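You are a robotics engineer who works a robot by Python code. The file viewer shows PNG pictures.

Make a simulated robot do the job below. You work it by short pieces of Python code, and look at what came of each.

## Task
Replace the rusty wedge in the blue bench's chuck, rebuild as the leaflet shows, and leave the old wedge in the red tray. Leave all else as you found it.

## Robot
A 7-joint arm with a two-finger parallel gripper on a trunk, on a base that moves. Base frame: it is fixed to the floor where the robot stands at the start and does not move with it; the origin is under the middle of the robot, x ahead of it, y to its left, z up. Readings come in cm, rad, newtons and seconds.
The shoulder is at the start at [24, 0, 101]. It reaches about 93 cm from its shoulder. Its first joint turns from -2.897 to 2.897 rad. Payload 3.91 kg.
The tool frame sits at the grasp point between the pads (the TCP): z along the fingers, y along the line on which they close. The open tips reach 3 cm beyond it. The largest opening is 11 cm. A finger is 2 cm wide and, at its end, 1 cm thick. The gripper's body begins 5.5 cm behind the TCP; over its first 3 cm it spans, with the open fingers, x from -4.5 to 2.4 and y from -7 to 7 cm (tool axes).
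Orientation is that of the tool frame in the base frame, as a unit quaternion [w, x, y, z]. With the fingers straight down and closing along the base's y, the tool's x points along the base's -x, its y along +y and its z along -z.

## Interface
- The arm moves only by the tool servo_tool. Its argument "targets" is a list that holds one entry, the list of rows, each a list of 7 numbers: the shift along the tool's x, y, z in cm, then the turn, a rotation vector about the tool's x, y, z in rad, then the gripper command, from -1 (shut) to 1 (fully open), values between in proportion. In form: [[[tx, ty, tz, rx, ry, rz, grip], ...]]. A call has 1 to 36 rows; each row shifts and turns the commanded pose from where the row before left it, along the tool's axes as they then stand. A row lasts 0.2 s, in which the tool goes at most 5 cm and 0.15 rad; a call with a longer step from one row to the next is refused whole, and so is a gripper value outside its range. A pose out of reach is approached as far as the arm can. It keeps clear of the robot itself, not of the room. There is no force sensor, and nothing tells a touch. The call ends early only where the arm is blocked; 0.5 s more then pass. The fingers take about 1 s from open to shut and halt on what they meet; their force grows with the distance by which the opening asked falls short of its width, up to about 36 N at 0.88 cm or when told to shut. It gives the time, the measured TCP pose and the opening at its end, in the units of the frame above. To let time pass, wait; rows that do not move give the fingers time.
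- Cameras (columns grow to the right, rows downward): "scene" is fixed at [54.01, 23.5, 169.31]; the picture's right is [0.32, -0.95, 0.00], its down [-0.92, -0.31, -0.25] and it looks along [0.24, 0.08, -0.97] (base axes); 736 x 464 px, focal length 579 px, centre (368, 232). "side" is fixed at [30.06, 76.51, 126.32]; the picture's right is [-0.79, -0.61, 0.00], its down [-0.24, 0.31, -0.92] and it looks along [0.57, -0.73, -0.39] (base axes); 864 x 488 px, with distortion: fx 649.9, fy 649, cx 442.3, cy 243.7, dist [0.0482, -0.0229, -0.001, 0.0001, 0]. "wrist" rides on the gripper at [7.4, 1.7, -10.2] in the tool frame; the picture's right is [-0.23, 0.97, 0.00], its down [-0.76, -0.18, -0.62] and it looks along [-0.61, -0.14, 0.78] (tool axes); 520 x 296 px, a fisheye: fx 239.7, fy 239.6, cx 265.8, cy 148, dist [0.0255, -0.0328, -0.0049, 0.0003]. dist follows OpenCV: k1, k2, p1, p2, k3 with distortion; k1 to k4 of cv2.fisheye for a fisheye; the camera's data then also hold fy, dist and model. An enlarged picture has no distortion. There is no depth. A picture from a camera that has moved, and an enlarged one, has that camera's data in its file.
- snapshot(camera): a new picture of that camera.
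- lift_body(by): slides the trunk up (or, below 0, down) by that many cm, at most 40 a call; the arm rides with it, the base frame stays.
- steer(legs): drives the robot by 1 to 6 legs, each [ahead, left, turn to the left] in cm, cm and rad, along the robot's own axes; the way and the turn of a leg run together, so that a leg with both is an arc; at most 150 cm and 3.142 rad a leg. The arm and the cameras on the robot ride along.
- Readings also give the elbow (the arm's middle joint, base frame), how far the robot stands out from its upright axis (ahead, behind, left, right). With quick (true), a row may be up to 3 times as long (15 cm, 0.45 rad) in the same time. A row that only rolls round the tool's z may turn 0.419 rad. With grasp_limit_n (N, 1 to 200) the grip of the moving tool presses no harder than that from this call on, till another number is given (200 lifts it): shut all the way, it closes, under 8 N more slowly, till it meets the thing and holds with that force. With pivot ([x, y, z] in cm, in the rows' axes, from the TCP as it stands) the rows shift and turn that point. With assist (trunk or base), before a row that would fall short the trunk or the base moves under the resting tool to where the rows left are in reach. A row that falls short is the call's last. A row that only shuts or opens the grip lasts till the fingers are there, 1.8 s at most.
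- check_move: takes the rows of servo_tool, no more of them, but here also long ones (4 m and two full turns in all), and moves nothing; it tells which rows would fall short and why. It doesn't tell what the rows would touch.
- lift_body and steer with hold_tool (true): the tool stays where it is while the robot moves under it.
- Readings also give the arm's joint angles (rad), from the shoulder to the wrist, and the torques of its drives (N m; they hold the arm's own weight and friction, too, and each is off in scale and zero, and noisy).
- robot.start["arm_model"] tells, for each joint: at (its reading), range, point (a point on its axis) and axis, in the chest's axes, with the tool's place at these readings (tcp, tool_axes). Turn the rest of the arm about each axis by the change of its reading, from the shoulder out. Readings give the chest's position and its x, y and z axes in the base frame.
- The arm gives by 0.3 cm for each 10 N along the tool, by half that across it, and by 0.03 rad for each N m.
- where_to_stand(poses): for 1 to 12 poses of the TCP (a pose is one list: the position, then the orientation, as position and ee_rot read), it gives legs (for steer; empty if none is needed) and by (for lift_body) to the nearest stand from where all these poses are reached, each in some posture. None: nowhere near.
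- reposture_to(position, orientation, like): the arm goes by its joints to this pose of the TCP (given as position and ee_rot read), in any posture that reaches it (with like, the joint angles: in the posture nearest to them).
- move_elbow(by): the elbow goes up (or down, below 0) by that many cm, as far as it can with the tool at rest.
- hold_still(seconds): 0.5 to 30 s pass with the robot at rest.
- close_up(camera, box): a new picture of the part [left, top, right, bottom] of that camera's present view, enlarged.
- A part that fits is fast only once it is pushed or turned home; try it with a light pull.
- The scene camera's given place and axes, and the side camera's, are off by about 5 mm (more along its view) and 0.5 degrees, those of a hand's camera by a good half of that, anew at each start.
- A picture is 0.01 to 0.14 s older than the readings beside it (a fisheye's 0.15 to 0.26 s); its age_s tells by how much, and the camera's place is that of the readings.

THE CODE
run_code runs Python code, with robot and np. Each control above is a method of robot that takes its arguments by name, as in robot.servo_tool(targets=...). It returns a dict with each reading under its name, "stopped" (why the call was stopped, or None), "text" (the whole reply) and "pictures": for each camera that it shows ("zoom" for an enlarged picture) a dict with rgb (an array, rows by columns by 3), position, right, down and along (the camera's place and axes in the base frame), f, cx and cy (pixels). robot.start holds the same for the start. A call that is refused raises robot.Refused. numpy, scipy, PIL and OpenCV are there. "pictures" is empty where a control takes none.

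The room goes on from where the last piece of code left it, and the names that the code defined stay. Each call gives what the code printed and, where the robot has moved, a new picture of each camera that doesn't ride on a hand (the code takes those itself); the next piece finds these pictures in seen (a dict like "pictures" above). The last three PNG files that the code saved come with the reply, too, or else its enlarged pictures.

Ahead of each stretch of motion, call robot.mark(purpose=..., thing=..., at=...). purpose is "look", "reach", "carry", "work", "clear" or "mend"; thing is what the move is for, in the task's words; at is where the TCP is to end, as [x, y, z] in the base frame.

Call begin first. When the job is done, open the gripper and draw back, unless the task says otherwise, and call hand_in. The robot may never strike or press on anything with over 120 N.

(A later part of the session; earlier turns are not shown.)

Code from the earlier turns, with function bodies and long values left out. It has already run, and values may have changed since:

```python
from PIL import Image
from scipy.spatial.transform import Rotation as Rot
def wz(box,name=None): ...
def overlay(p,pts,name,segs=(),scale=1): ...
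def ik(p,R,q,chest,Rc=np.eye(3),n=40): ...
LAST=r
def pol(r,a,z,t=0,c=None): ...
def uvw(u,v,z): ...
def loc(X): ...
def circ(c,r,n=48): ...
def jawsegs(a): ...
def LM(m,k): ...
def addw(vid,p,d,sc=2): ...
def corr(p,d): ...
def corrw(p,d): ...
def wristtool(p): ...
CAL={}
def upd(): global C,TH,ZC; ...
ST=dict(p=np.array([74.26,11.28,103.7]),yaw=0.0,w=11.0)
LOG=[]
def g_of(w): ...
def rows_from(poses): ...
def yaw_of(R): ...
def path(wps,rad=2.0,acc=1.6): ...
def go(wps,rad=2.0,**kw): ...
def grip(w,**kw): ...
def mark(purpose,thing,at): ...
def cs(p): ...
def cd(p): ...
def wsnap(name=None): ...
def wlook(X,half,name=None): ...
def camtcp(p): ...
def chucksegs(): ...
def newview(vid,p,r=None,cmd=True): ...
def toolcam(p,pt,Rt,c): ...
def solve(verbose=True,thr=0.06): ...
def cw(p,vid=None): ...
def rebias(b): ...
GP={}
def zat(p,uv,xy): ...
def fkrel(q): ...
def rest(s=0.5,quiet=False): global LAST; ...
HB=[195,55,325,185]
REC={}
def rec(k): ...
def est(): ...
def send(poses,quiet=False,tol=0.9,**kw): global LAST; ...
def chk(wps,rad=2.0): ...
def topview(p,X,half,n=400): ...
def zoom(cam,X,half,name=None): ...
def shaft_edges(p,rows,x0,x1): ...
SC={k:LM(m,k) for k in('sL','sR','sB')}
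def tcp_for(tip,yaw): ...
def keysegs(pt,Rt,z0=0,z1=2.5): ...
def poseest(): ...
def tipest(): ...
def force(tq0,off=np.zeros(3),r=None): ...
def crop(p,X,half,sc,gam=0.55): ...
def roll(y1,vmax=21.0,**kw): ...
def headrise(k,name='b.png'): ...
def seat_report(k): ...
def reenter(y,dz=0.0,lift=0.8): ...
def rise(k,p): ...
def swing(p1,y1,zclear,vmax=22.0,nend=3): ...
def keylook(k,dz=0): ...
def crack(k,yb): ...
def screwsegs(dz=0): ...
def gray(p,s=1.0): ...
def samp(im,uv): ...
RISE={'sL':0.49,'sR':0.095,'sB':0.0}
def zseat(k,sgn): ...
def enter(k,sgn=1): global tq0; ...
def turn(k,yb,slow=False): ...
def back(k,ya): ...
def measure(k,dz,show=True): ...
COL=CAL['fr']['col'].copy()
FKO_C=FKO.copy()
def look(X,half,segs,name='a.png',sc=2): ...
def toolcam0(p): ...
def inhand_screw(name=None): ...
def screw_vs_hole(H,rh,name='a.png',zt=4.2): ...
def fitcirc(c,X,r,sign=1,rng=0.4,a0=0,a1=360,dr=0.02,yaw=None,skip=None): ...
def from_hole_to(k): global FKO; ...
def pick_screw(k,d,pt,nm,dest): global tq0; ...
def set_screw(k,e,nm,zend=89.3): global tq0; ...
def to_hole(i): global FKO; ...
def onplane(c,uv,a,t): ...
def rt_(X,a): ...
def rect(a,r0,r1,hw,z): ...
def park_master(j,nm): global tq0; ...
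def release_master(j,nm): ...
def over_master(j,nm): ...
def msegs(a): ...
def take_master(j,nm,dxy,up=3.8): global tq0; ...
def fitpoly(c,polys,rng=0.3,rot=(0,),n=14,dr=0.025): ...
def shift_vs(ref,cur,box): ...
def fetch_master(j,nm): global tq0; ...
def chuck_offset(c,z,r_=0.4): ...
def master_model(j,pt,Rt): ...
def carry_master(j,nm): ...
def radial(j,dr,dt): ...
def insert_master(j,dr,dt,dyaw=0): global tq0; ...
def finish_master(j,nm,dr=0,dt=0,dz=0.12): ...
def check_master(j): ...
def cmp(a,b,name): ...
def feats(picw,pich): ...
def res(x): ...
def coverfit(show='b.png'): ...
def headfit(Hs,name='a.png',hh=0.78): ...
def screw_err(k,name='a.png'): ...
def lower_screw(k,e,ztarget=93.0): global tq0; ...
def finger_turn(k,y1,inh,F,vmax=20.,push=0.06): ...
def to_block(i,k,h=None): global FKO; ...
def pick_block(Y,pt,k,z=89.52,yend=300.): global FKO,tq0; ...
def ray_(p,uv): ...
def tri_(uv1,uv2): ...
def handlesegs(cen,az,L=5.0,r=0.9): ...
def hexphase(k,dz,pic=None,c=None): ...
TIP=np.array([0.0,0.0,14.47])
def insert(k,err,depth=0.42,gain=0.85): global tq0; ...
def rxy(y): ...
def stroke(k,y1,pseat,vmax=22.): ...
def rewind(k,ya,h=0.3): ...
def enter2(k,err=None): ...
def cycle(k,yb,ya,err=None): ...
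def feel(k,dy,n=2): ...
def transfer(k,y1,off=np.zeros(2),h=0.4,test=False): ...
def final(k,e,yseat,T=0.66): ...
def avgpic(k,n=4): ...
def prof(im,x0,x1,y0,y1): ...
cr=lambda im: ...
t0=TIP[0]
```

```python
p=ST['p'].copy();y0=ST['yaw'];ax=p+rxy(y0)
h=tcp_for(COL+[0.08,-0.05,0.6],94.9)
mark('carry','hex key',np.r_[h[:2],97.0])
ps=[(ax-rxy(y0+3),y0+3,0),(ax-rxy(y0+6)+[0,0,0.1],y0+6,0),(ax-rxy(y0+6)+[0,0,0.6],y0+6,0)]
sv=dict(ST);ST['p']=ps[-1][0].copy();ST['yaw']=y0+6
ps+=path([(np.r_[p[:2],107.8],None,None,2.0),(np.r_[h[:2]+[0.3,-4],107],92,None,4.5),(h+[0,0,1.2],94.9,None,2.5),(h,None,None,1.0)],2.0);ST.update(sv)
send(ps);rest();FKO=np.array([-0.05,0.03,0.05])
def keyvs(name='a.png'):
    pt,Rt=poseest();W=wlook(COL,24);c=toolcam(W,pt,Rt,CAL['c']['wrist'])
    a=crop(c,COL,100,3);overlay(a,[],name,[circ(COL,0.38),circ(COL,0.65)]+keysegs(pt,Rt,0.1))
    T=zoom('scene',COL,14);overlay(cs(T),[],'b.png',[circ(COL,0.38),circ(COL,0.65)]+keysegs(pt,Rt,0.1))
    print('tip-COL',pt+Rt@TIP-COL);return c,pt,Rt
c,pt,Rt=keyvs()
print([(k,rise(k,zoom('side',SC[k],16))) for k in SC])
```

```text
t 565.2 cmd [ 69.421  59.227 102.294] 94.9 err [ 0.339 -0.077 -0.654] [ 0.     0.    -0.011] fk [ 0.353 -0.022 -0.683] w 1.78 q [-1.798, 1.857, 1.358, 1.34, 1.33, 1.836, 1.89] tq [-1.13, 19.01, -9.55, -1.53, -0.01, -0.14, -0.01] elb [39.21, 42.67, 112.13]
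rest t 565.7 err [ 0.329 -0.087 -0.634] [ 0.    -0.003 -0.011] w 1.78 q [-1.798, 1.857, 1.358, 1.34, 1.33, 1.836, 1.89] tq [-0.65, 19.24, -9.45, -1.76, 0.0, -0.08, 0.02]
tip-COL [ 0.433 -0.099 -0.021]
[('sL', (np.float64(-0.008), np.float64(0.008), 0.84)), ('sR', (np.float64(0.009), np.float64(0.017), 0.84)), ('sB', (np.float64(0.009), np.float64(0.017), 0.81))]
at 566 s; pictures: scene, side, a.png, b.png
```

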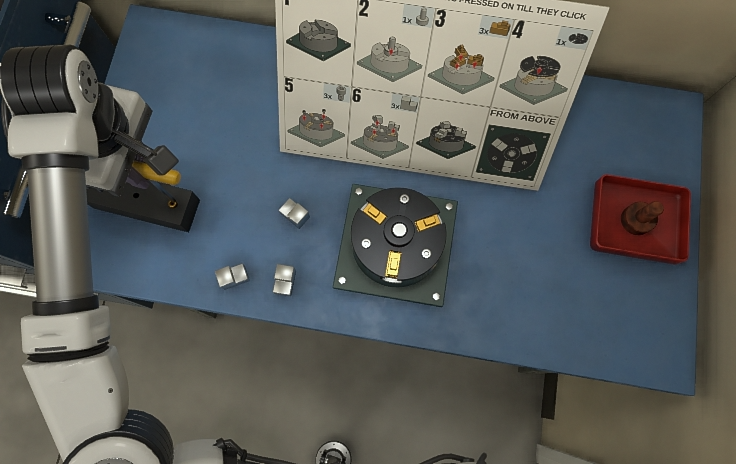

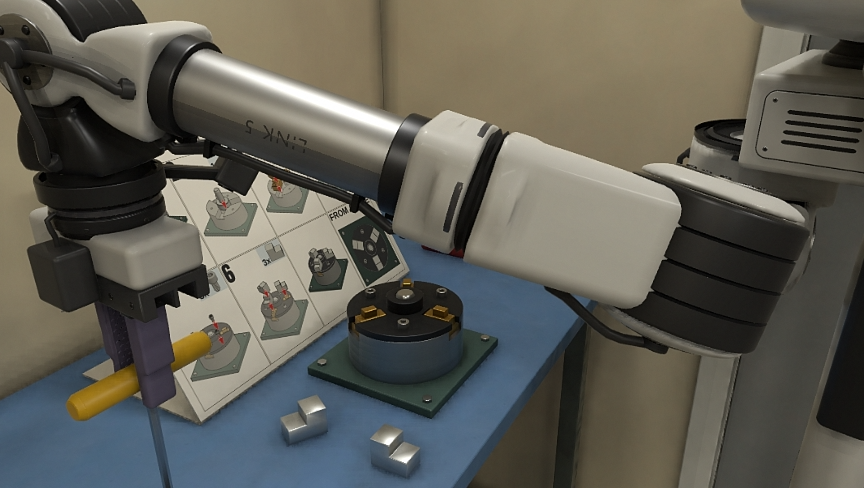

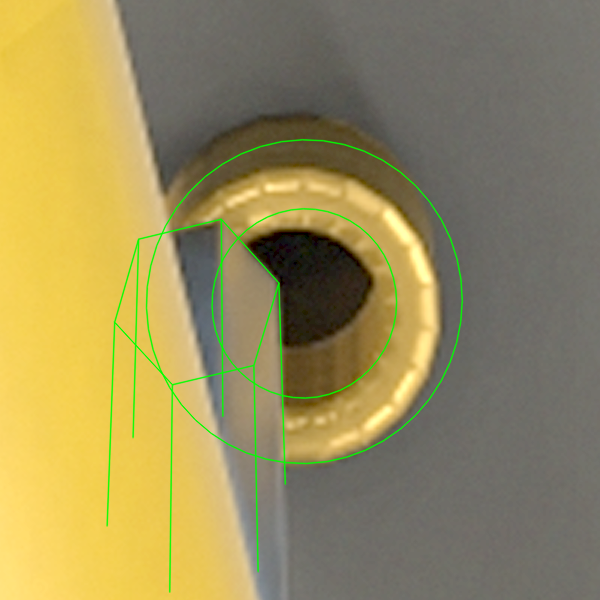

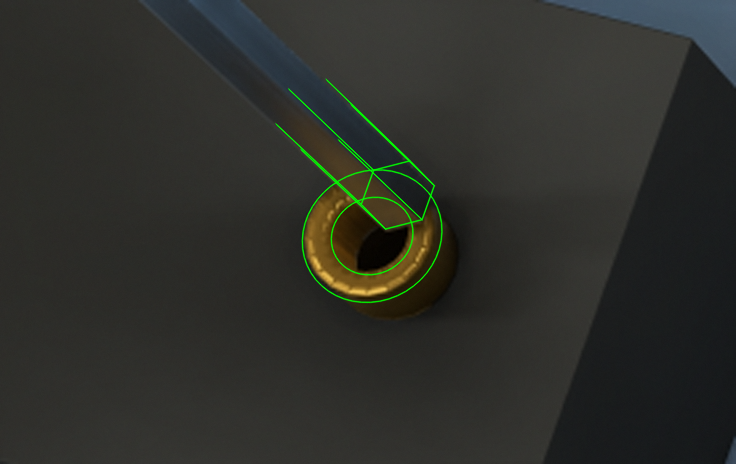

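```python
ST['p']=ST['p']+[0.43,-0.17,-0.55];ST['yaw']=94.9-0.63
tq_a=np.mean([l[7] for l in LOG[-2:]],0)
p=ST['p'].copy()
send([(p+[-0.03,0.01,0.25],94.5,0),(p+[-0.22,0.08,0.4],94.9,0),(p+[-0.37,0.14,0.35],94.9,0)]);rest()
print(force(tq_a,TIP))
c,pt,Rt=keyvs()
```

```text
t 566.5 cmd [ 69.481  59.197 102.094] 94.9 err [0.009 0.193 0.076] [-0.001 -0.001  0.001] fk [ 0.096  0.073 -0.115] w 1.78 q [-1.799, 1.862, 1.354, 1.332, 1.326, 1.841, 1.89] tq [-1.21, 19.52, -9.6, -1.78, -0.06, 0.01, 0.08] elb [39.29, 42.64, 112.34]
rest t 567.0 err [-0.011  0.183  0.116] [-0.001 -0.001  0.001] w 1.78 q [-1.799, 1.862, 1.354, 1.332, 1.326, 1.841, 1.892] tq [-0.69, 19.17, -9.31, -1.77, 0.02, -0.08, 0.02]
[ 0.106 -0.045  0.127  0.015]
tip-COL [0.209 0.003 0.478]
at 567 s; pictures: scene, side, a.png, b.png
```

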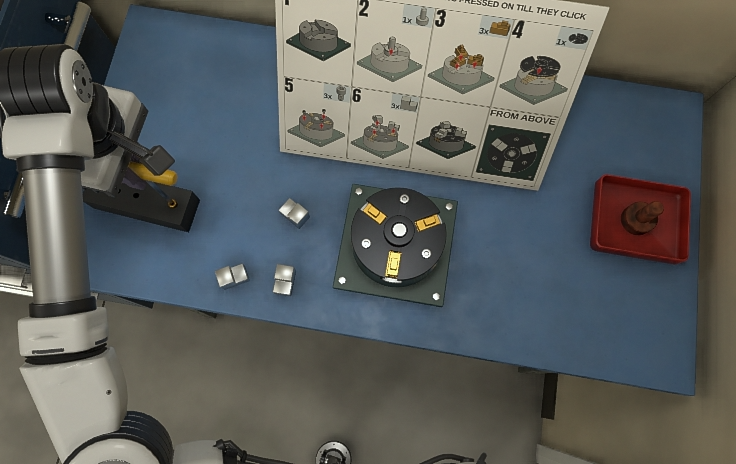

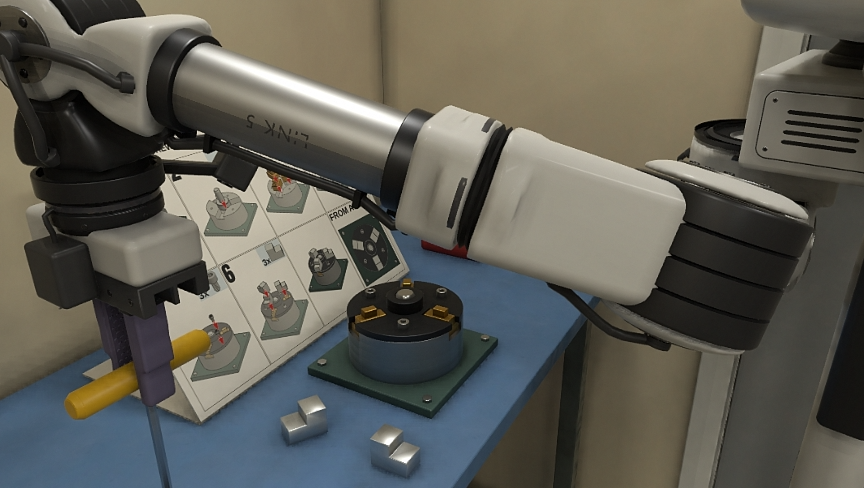

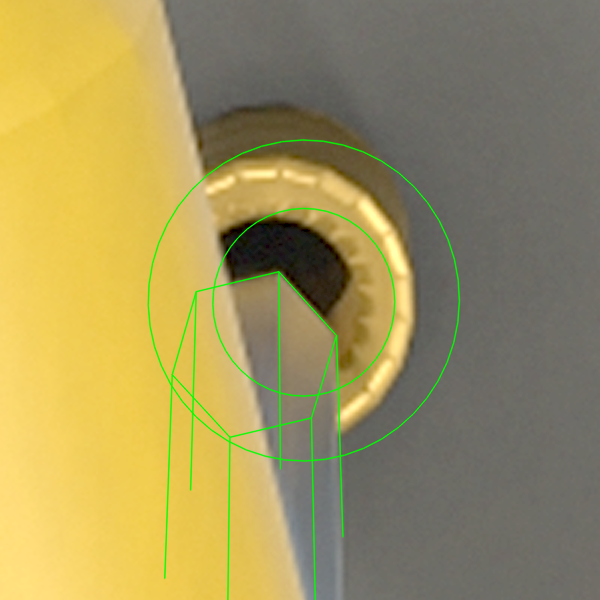

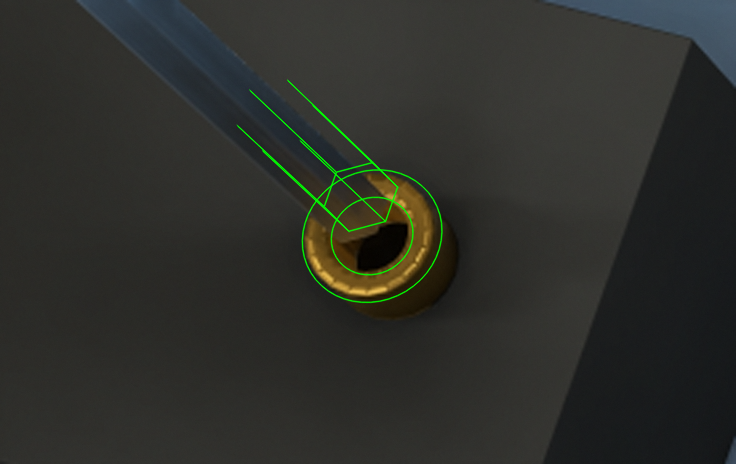

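```python
tq0=np.mean([l[7] for l in LOG[-2:]],0)
p=ST['p']+[-0.06,-0.03,0]
send([(p-[0,0,a],94.9,0) for a in(0.1,0.4,0.7,0.95)],quiet=True);F=force(tq0,TIP);print(F)
if F[2]>4.5: raise RuntimeError('not entering')
go([(np.r_[p[:2],97.6],None,None,1.3),(np.r_[p[:2],96.93],None,None,0.4)],rad=0.);F=force(tq0,TIP);print(F,poseest()[0])
T=zoom('scene',COL,14,'b.png')
```

```text
[-0.129 -0.166  0.852 -0.049]
t 569.5 cmd [69.421 59.167 96.93 ] 94.9 err [0.009 0.043 0.   ] [-0.001 -0.001  0.001] fk [-0.094  0.168 -0.124] w 1.78 q [-1.831, 1.792, 1.398, 1.415, 1.372, 1.772, 1.864] tq [-1.35, 18.55, -9.65, -1.22, 0.11, -0.04, 0.01] elb [37.78, 43.22, 109.9]
[ 0.105 -0.309  0.854 -0.036] [69.324 59.343 96.991]
at 570 s; pictures: scene, side, b.png
```

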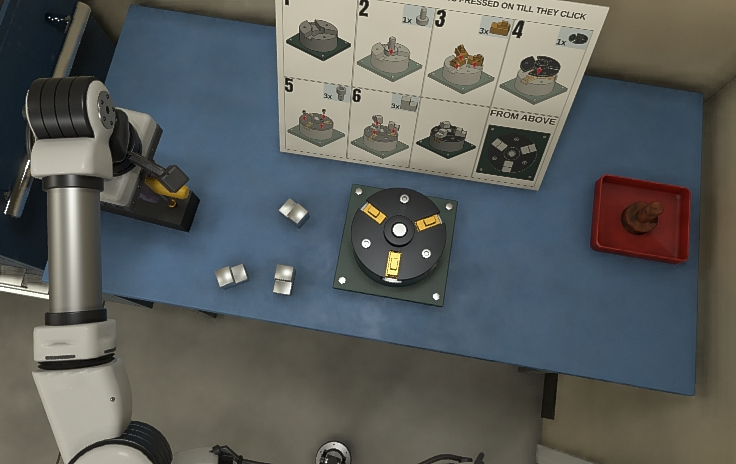

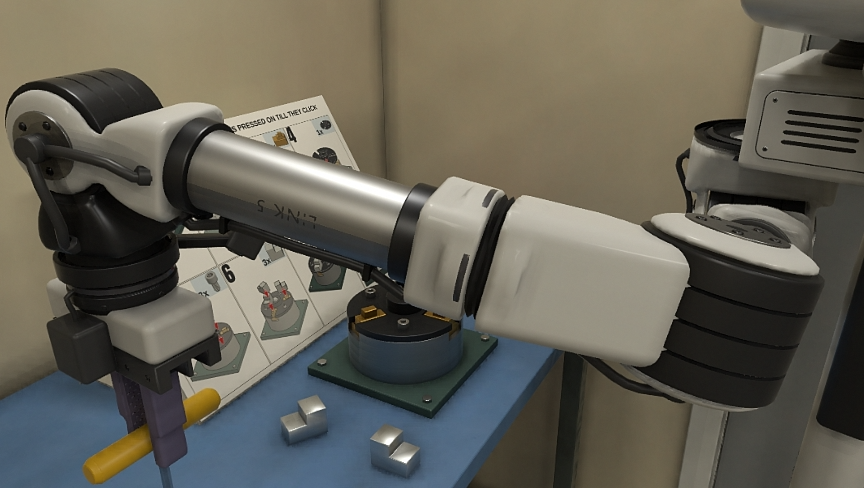

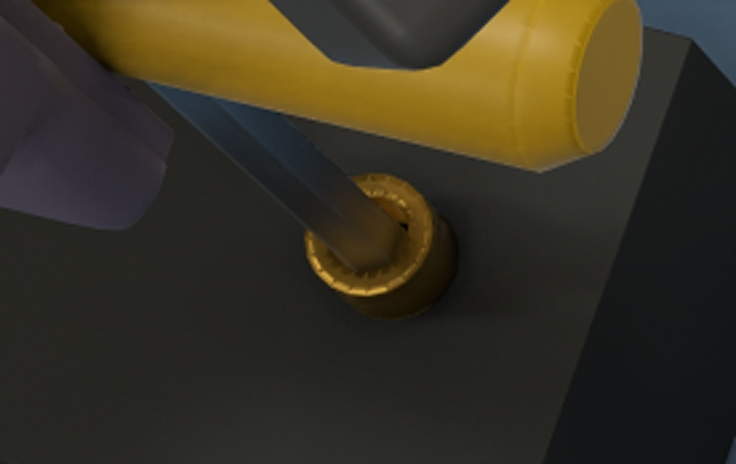

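```python
mark('clear','hex key',ST['p']+[0,0,5]);grip(3.4,quiet=True)
p=ST['p'].copy()
def testpath(wps,wr=14.):
    ps=pathq(wps,2.5,wr=wr)
    if len(ps)>36: ps=[ps[int(round(i))] for i in np.linspace(0,len(ps)-1,36)]
    print(len(ps),robot.check_move(targets=[rows_from(ps)])['text'])
for y in(129.5,309.5):
    print('yaw',y);testpath([(p+[0,0,5.5],None,None,2.5),(np.array([62.27,47.96,101]),y,4.2,4),(np.array([62.27,47.96,85.5]),None,None,3)])
for k,y in(('A',8.8),('A',188.8),('B',68.9),('B',248.9)):
    q=REC[k+'_park']['cmd'];print(k,y);testpath([(p+[0,0,5.5],None,None,2.5),(np.r_[q[:2],101],y,4.2,4),(np.r_[q[:2],85.5],None,None,3)])
zoom('scene',np.array([67,43.5,83]),60,'a.png');zoom('side',np.array([68,42,83]),110,'b.png')
print(GP)
```

```text
yaw 129.5
13 would fall short: row 10, 11, 12, 13 (row 10: the arm would meet the robot's body; short by 2.8 cm and 0.0 rad; another posture of the arm reaches the last pose; with assist the robot looks for a place from which the rows are in reach)
yaw 309.5
24 would fall short: row 21, 22, 23, 24 (row 21: the arm would meet the robot's body; short by 2.7 cm and 0.0 rad; another posture of the arm reaches the last pose; with assist the robot looks for a place from which the rows are in reach)
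A 8.8
16 every row is in reach
A 188.8
16 every row is in reach
B 68.9
14 every row is in reach
B 248.9
20 every row is in reach
{'A': (array([70.757, 24.851, 92.991]), 8.8), 'B': (array([77.073, 30.022, 93.014]), 68.9), 'C': (array([78.322, 21.979, 93.025]), 128.9)}
at 571 s; pictures: scene, side, a.png, b.png
```

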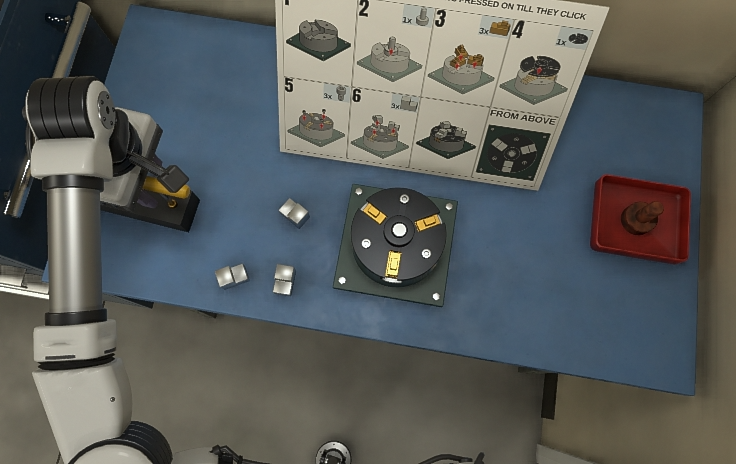

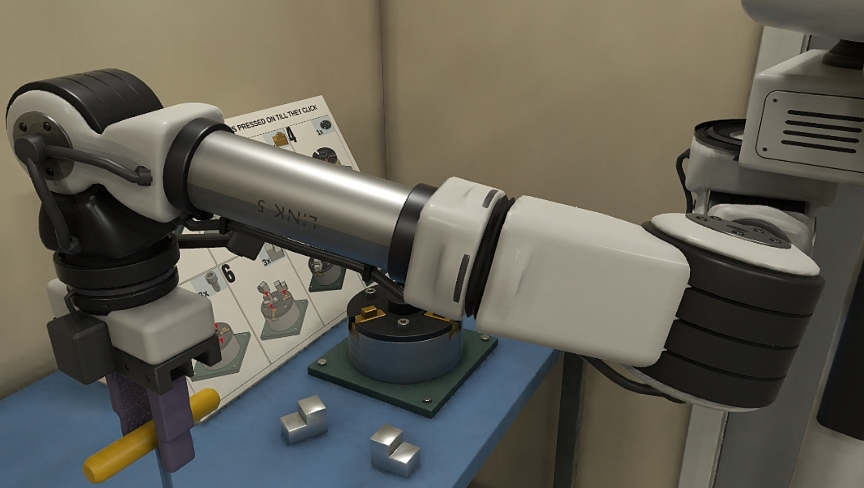

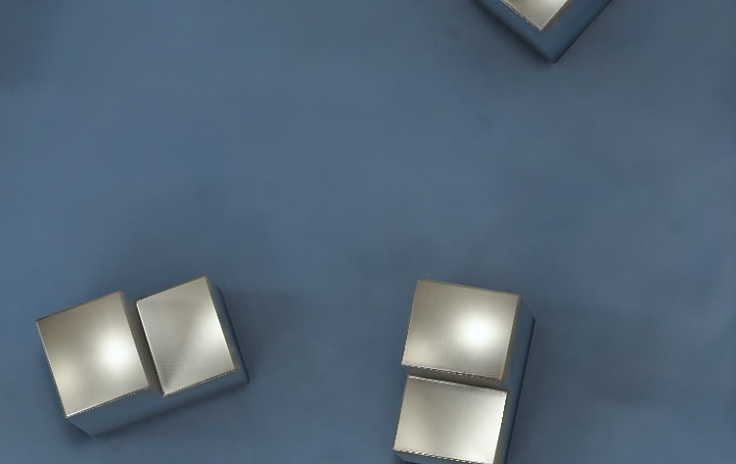

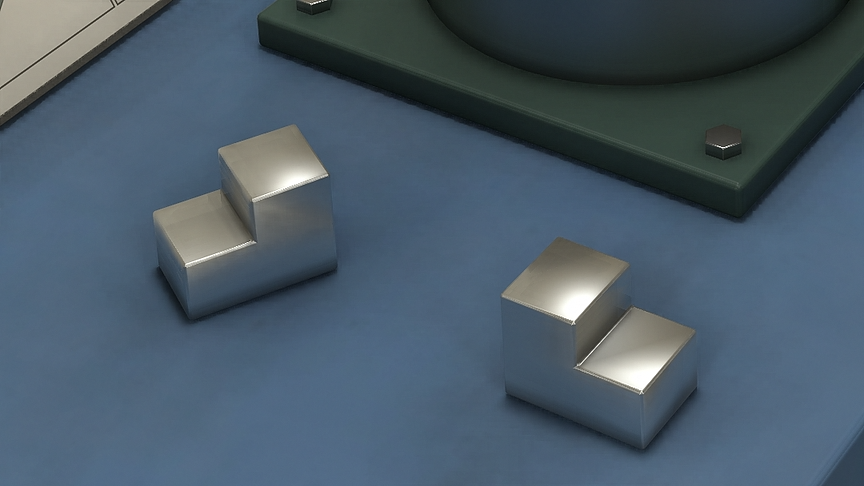

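```python
g=np.array([74.93,42.17,85.52])
mark('reach','top jaw',g)
p=ST['p'].copy()
go([(p+[0,0,3.2],None,None,1.8),(p+[0,-1,5.2],None,None,2.5),(np.r_[g[:2]+[-0.5,5],101.5],74,4.3,4.5),(np.r_[g[:2],93],68.9,None,4.0),(g+[0,0,2],None,None,2.2),(g,None,None,1.1)],rad=2.5);rest();FKO=FKO_C.copy()
cur=wz(HB);ref=REC['B_open']['pic']
Image.fromarray(np.hstack([ref['rgb'],cur['rgb'],REC['B_seat']['pic']['rgb']]).astype(np.uint8)).save('a.png')
print(poseest()[0],REC['B_open']['fk']+FKO,REC['B_open']['pos'])
```

```text
t 574.2 cmd [74.93 42.17 85.52] 68.9 err [-0.02  0.24  0.01] [-0.003  0.001  0.003] fk [-0.123  0.182 -0.016] w 4.28 q [-1.803, 1.667, 1.504, 1.946, 1.456, 1.599, 1.789] tq [-0.42, 14.94, -9.73, -0.81, 0.07, -0.13, -0.03] elb [38.78, 44.17, 104.6]
rest t 574.7 err [-0.02  0.22  0.03] [-0.003  0.001  0.003] w 4.28 q [-1.803, 1.667, 1.503, 1.946, 1.456, 1.599, 1.789] tq [-0.74, 15.55, -9.97, -0.99, -0.01, -0.04, 0.06]
[74.864 42.386 85.531] [74.862 42.234 85.497] [74.86 42.22 85.43]
at 575 s; pictures: scene, side, a.png
```

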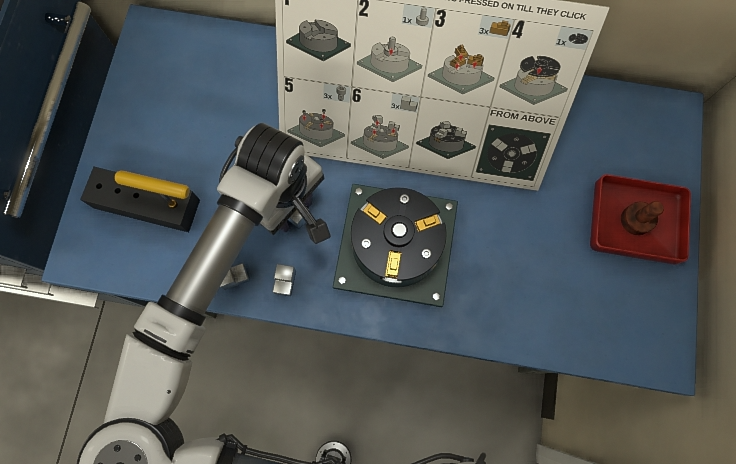

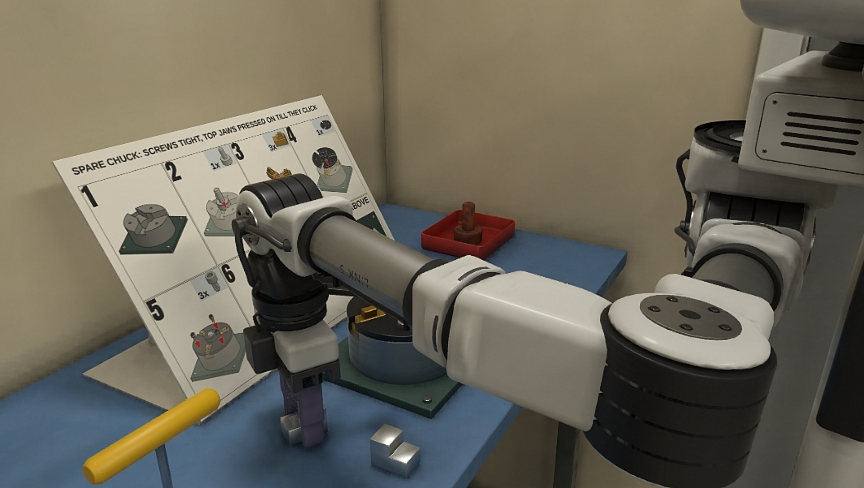

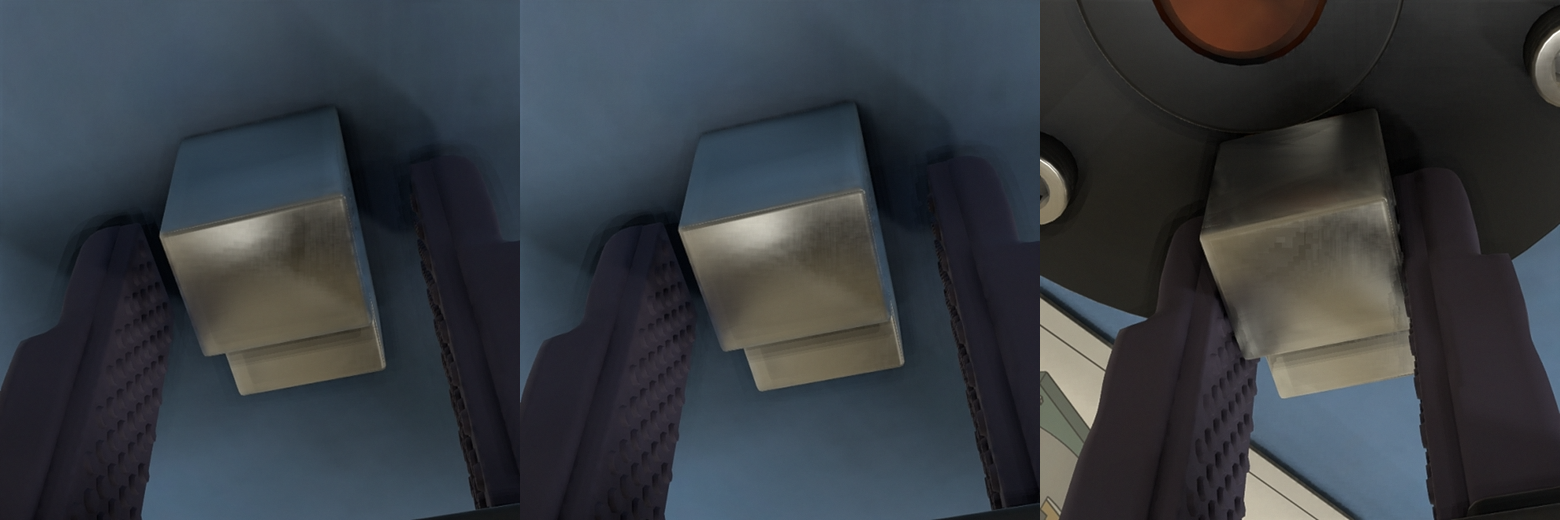

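```python
m=CAL['m']
for k in('in-','in+','out-','out+','low-','low+'): print(k,rt_(LM(m,'B'+k),60))
grip(0)
GZ={'B':poseest()[0][2]}
JA={'A':180,'B':60,'C':-60}
def carry_jaw(j,off=np.zeros(3),via=None):
    g,y=GP[j];g=pol(4.7,JA[j],ZC+3.5);mark('carry','top jaw',g)
    p=ST['p'].copy();h=g+[0,0,1.35]+off
    d=(h-p)[:2];d/=np.linalg.norm(d)
    wps=[(p+[0,0,1.5],None,None,1.3),(np.r_[p[:2]+d*1.0,97.8],None,None,3.5),(np.r_[h[:2],97.8],y,None,3.5),(h+[0,0,0.8],None,None,1.5),(h,None,None,0.8)]
    go(wps,rad=3.0);rest()
carry_jaw('B',np.array([0.1,0.05,0]))
def jawsegs(j,d=np.zeros(3),dyaw=0):
    a=JA[j];P=lambda r,t,z:pol(r,a,ZC+z,t)
    r0,rs,r1,hw,h1,h2=2.73,RS,6.75,1.26,3.04,1.75
    S_=[[P(r0,-hw,h1),P(r0,hw,h1),P(rs,hw,h1),P(rs,-hw,h1),P(r0,-hw,h1)],[P(rs,-hw,h2),P(rs,hw,h2),P(r1,hw,h2),P(r1,-hw,h2),P(rs,-hw,h2)],[P(r0,-hw,0),P(r0,hw,0),P(r1,hw,0),P(r1,-hw,0),P(r0,-hw,0)]]
    for t in(-hw,hw): S_+=[[P(r0,t,0),P(r0,t,h1)],[P(r1,t,0),P(r1,t,h2)],[P(rs,t,h2),P(rs,t,h1)]]
    o=P(4.7,0,0);R=Rot.from_euler('z',dyaw).as_matrix()
    return [(np.array(s)-o)@R.T+o+d for s in S_]
RS=float(rt_(LM(m,'Bout-'),60)[0])
pt,Rt=poseest();d0=pt-pol(4.7,60,ZC+3.5);print(d0)
cur=wz(HB);c=toolcam(cur,pt,Rt,CAL['c']['wrist'])
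overlay(c,[],'a.png',jawsegs('B',d0)+[circ(pol(0,0,ZC+1.45),2.15),circ(pol(0,0,ZC+1.45),1.15)]+screwsegs(),2)
T=zoom('side',pol(4.7,60,ZC+1.8),36);overlay(cd(T),[],'b.png',jawsegs('B',d0)+[rect(60,3.96,5.47,0.5,0.9)],2)
```

```text
in- [ 2.729 -1.262  3.044]
in+ [2.729 1.262 3.044]
out- [ 4.864 -1.262  3.044]
out+ [4.864 1.262 3.044]
low- [ 6.753 -1.262  1.748]
low+ [6.753 1.262 1.748]
t 575.6 cmd [74.93 42.17 85.52] 68.9 err [-0.02  0.22  0.03] [-0.003  0.001 -0.002] fk [-0.065  0.213  0.072] w 2.59 q [-1.803, 1.667, 1.503, 1.946, 1.456, 1.599, 1.796] tq [-0.83, 15.3, -9.92, -0.9, 0.05, -0.09, 0.04] elb [38.78, 44.17, 104.6]
t 578.2 cmd [77.152 30.076 94.368] 68.9 err [-0.182  0.074 -0.038] [-0.003  0.001 -0.002] fk [-0.247  0.174  0.027] w 2.59 q [-1.676, 1.834, 1.33, 2.093, 1.22, 1.641, 1.484] tq [-0.25, 13.86, -9.02, -2.98, 0.06, -0.19, -0.02] elb [43.34, 43.37, 111.02]
rest t 578.7 err [-0.152  0.064 -0.038] [-0.003  0.001 -0.002] w 2.59 q [-1.674, 1.834, 1.33, 2.093, 1.22, 1.641, 1.482] tq [-0.79, 13.76, -9.26, -3.0, -0.01, -0.07, 0.03]
[-0.095  0.167  1.282]
at 579 s; pictures: scene, side, a.png, b.png
```

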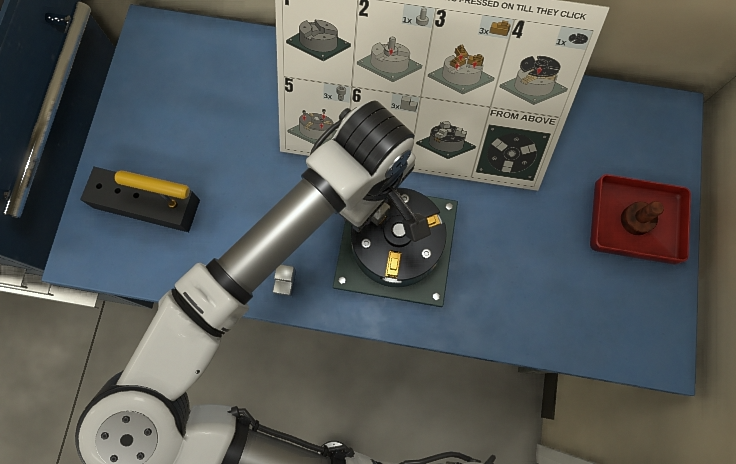

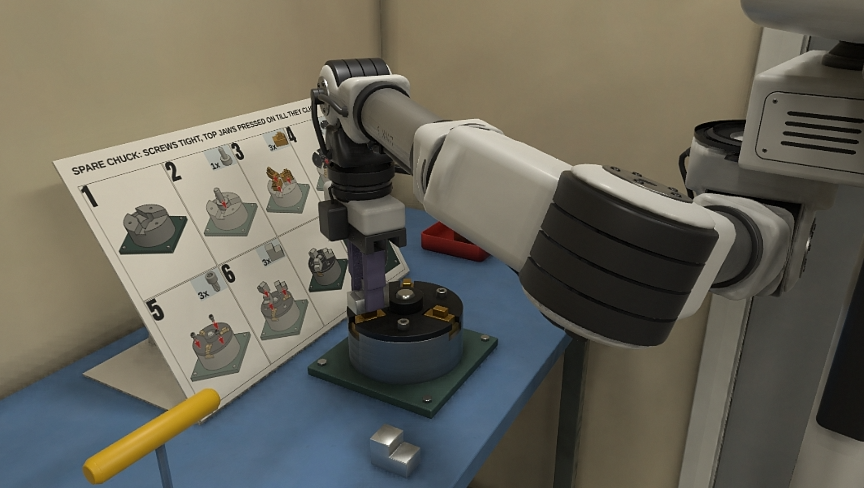

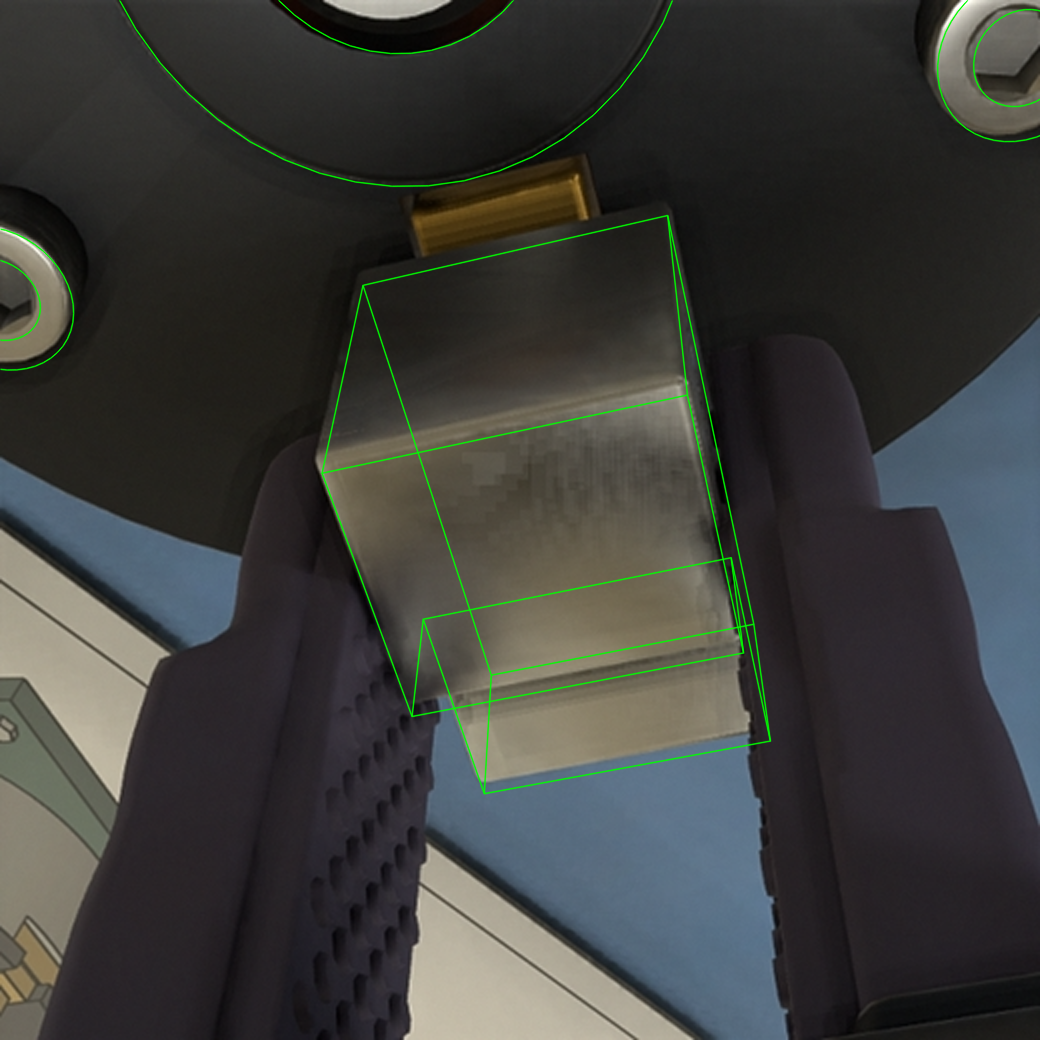

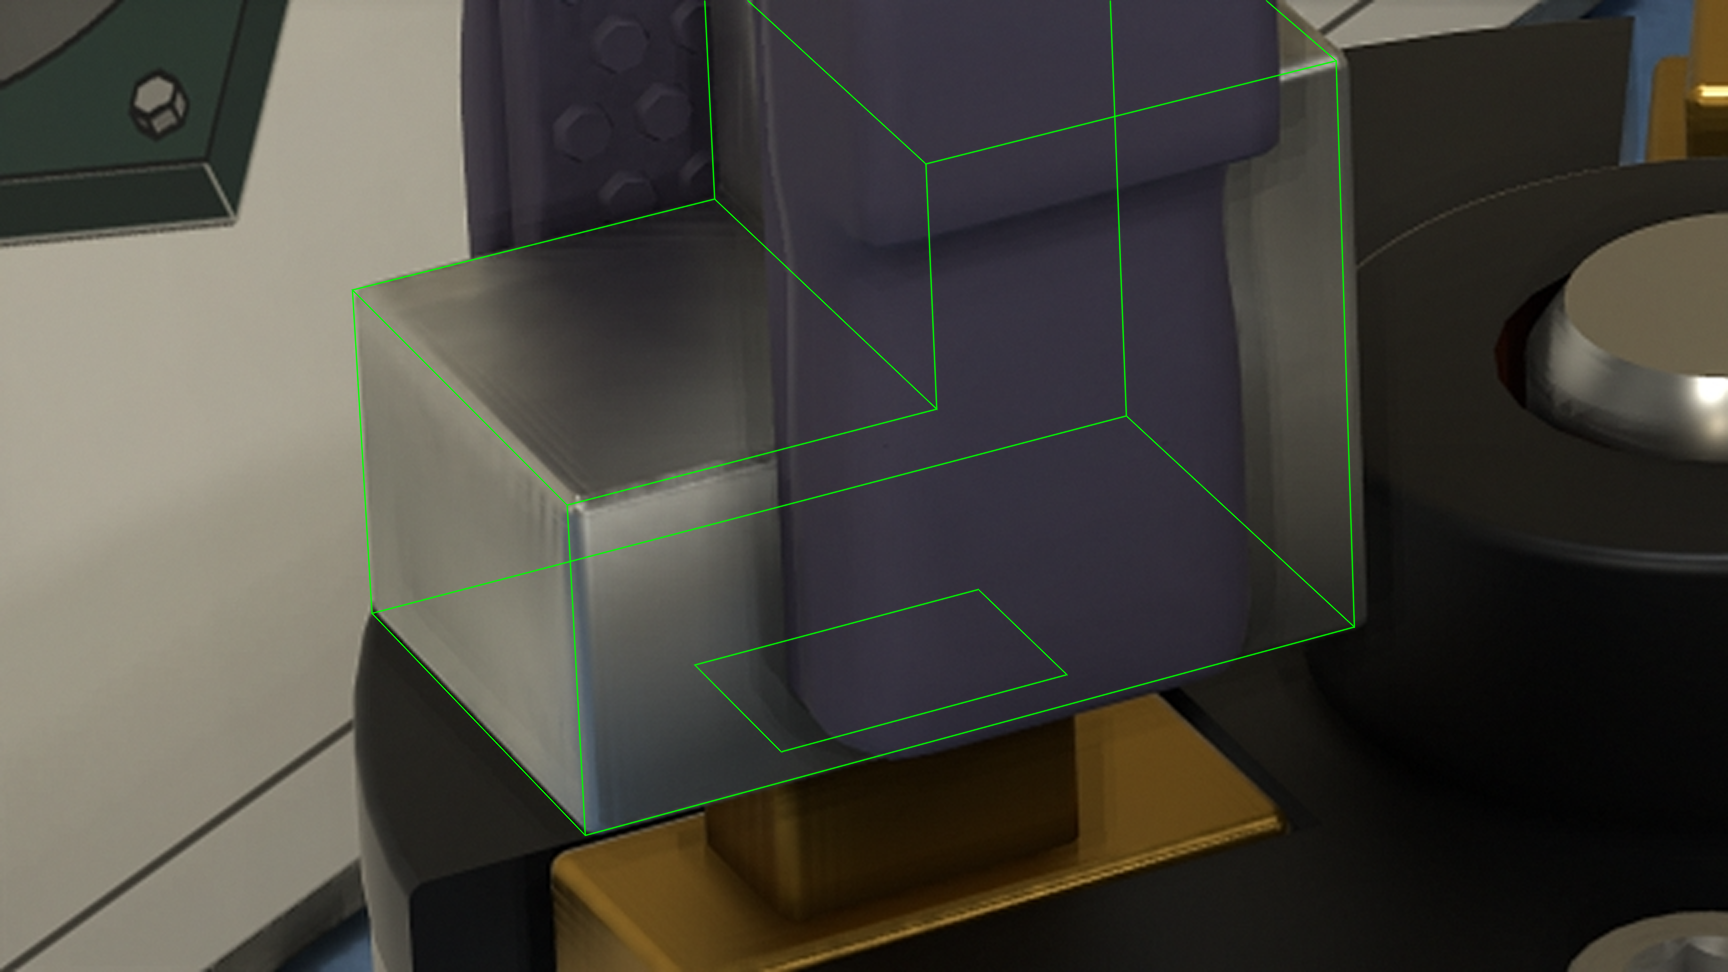

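```python
OJ=np.array([0,0,3.5])
def jaw_state(j,name='b.png'):
    F=force(tq0,OJ);pt=poseest()[0];d=pt-pol(4.7,JA[j],ZC+3.5)
    print('cmd z %.2f'%ST['p'][2],'F',F,'hand',d,'w',LAST['gripper_width']);return F,d
def jaw_down(j,e,D_):
    global tq0
    tq0=np.mean([l[7] for l in LOG[-2:]],0)
    p=ST['p']-np.r_[e[:2],0];y=ST['yaw']
    send([(p-[0,0,D_*t],y,0) for t in(0.1,0.4,0.75,1)],quiet=True);return jaw_state(j)
mark('work','top jaw',pol(4.7,60,ZC+3.5))
F,d=jaw_down('B',np.array([-0.09,0.11]),0.7)
T=zoom('side',pol(4.7,60,ZC+1.8),36);overlay(cd(T),[],'b.png',jawsegs('B',np.r_[0,0,d[2]]),2)
```

```text
cmd z 93.67 F [ 0.138 -0.084  0.724  0.026] hand [0.058 0.133 0.592] w 2.59
at 580 s; pictures: scene, side, b.png
```

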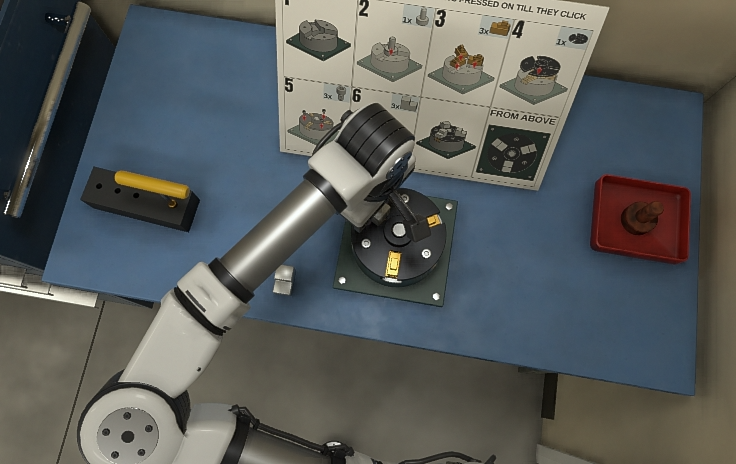

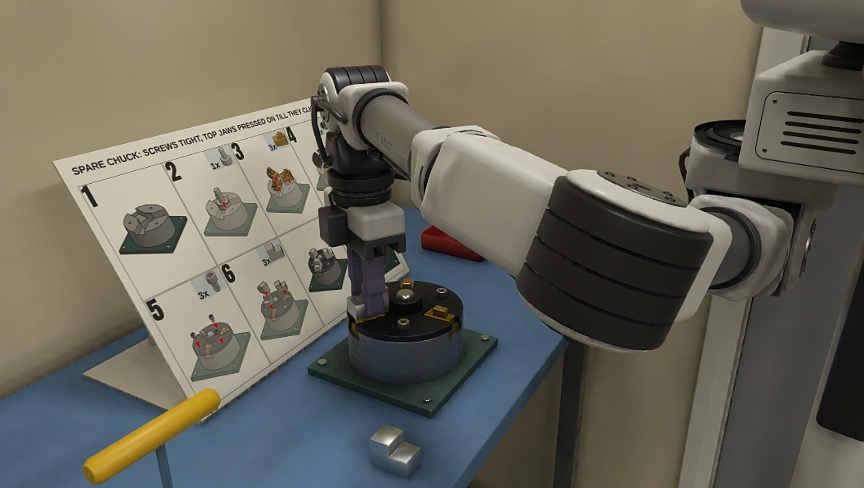

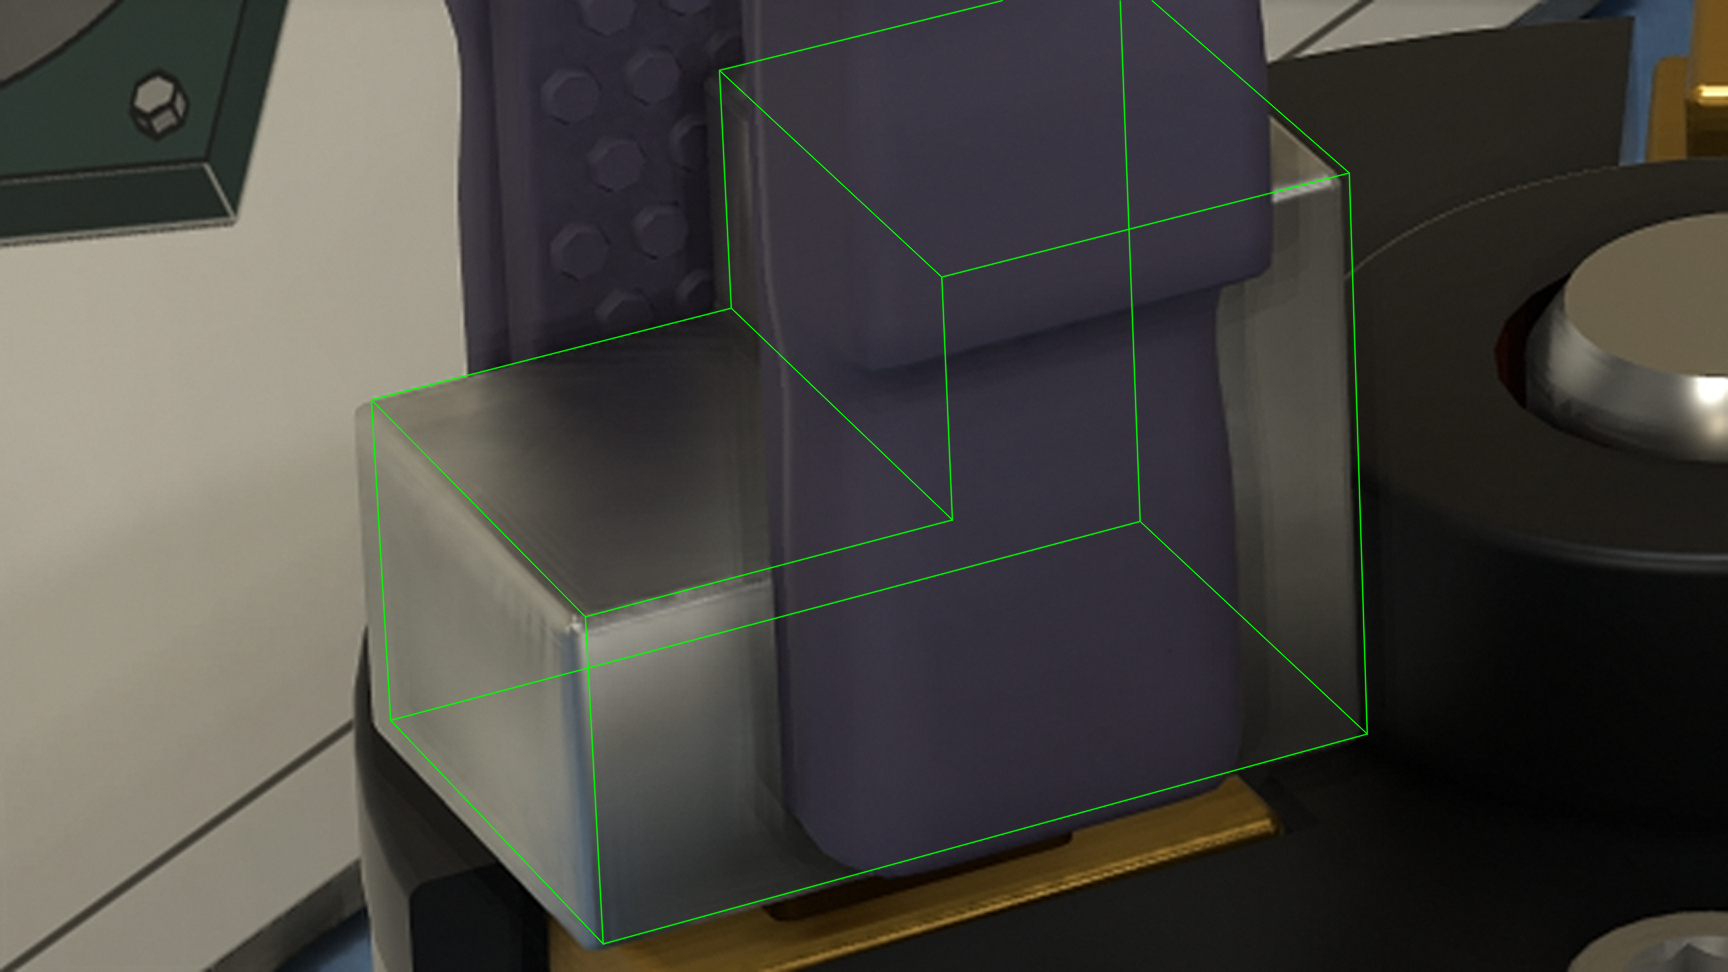

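```python
def press(j,dz,dxy=np.zeros(2),n=3):
    p=ST['p'].copy();y=ST['yaw']
    send([(p+np.r_[np.array(dxy)*min(1,2*t),-dz*t],y,0) for t in np.arange(1,n+1)/n],quiet=True);return jaw_state(j)
F,d=press('B',1.0,[-0.025,-0.06],4)
T=zoom('side',pol(4.7,60,ZC+1.8),36);overlay(cd(T),[],'b.png',jawsegs('B'),2)
cur=wz(HB);Image.fromarray(np.hstack([REC['B_seat']['pic']['rgb'],cur['rgb']]).astype(np.uint8)).save('a.png')
```

```text
cmd z 92.67 F [-1.497 -0.433 13.111  0.095] hand [0.036 0.062 0.158] w 2.59
at 581 s; pictures: scene, side, b.png, a.png
```

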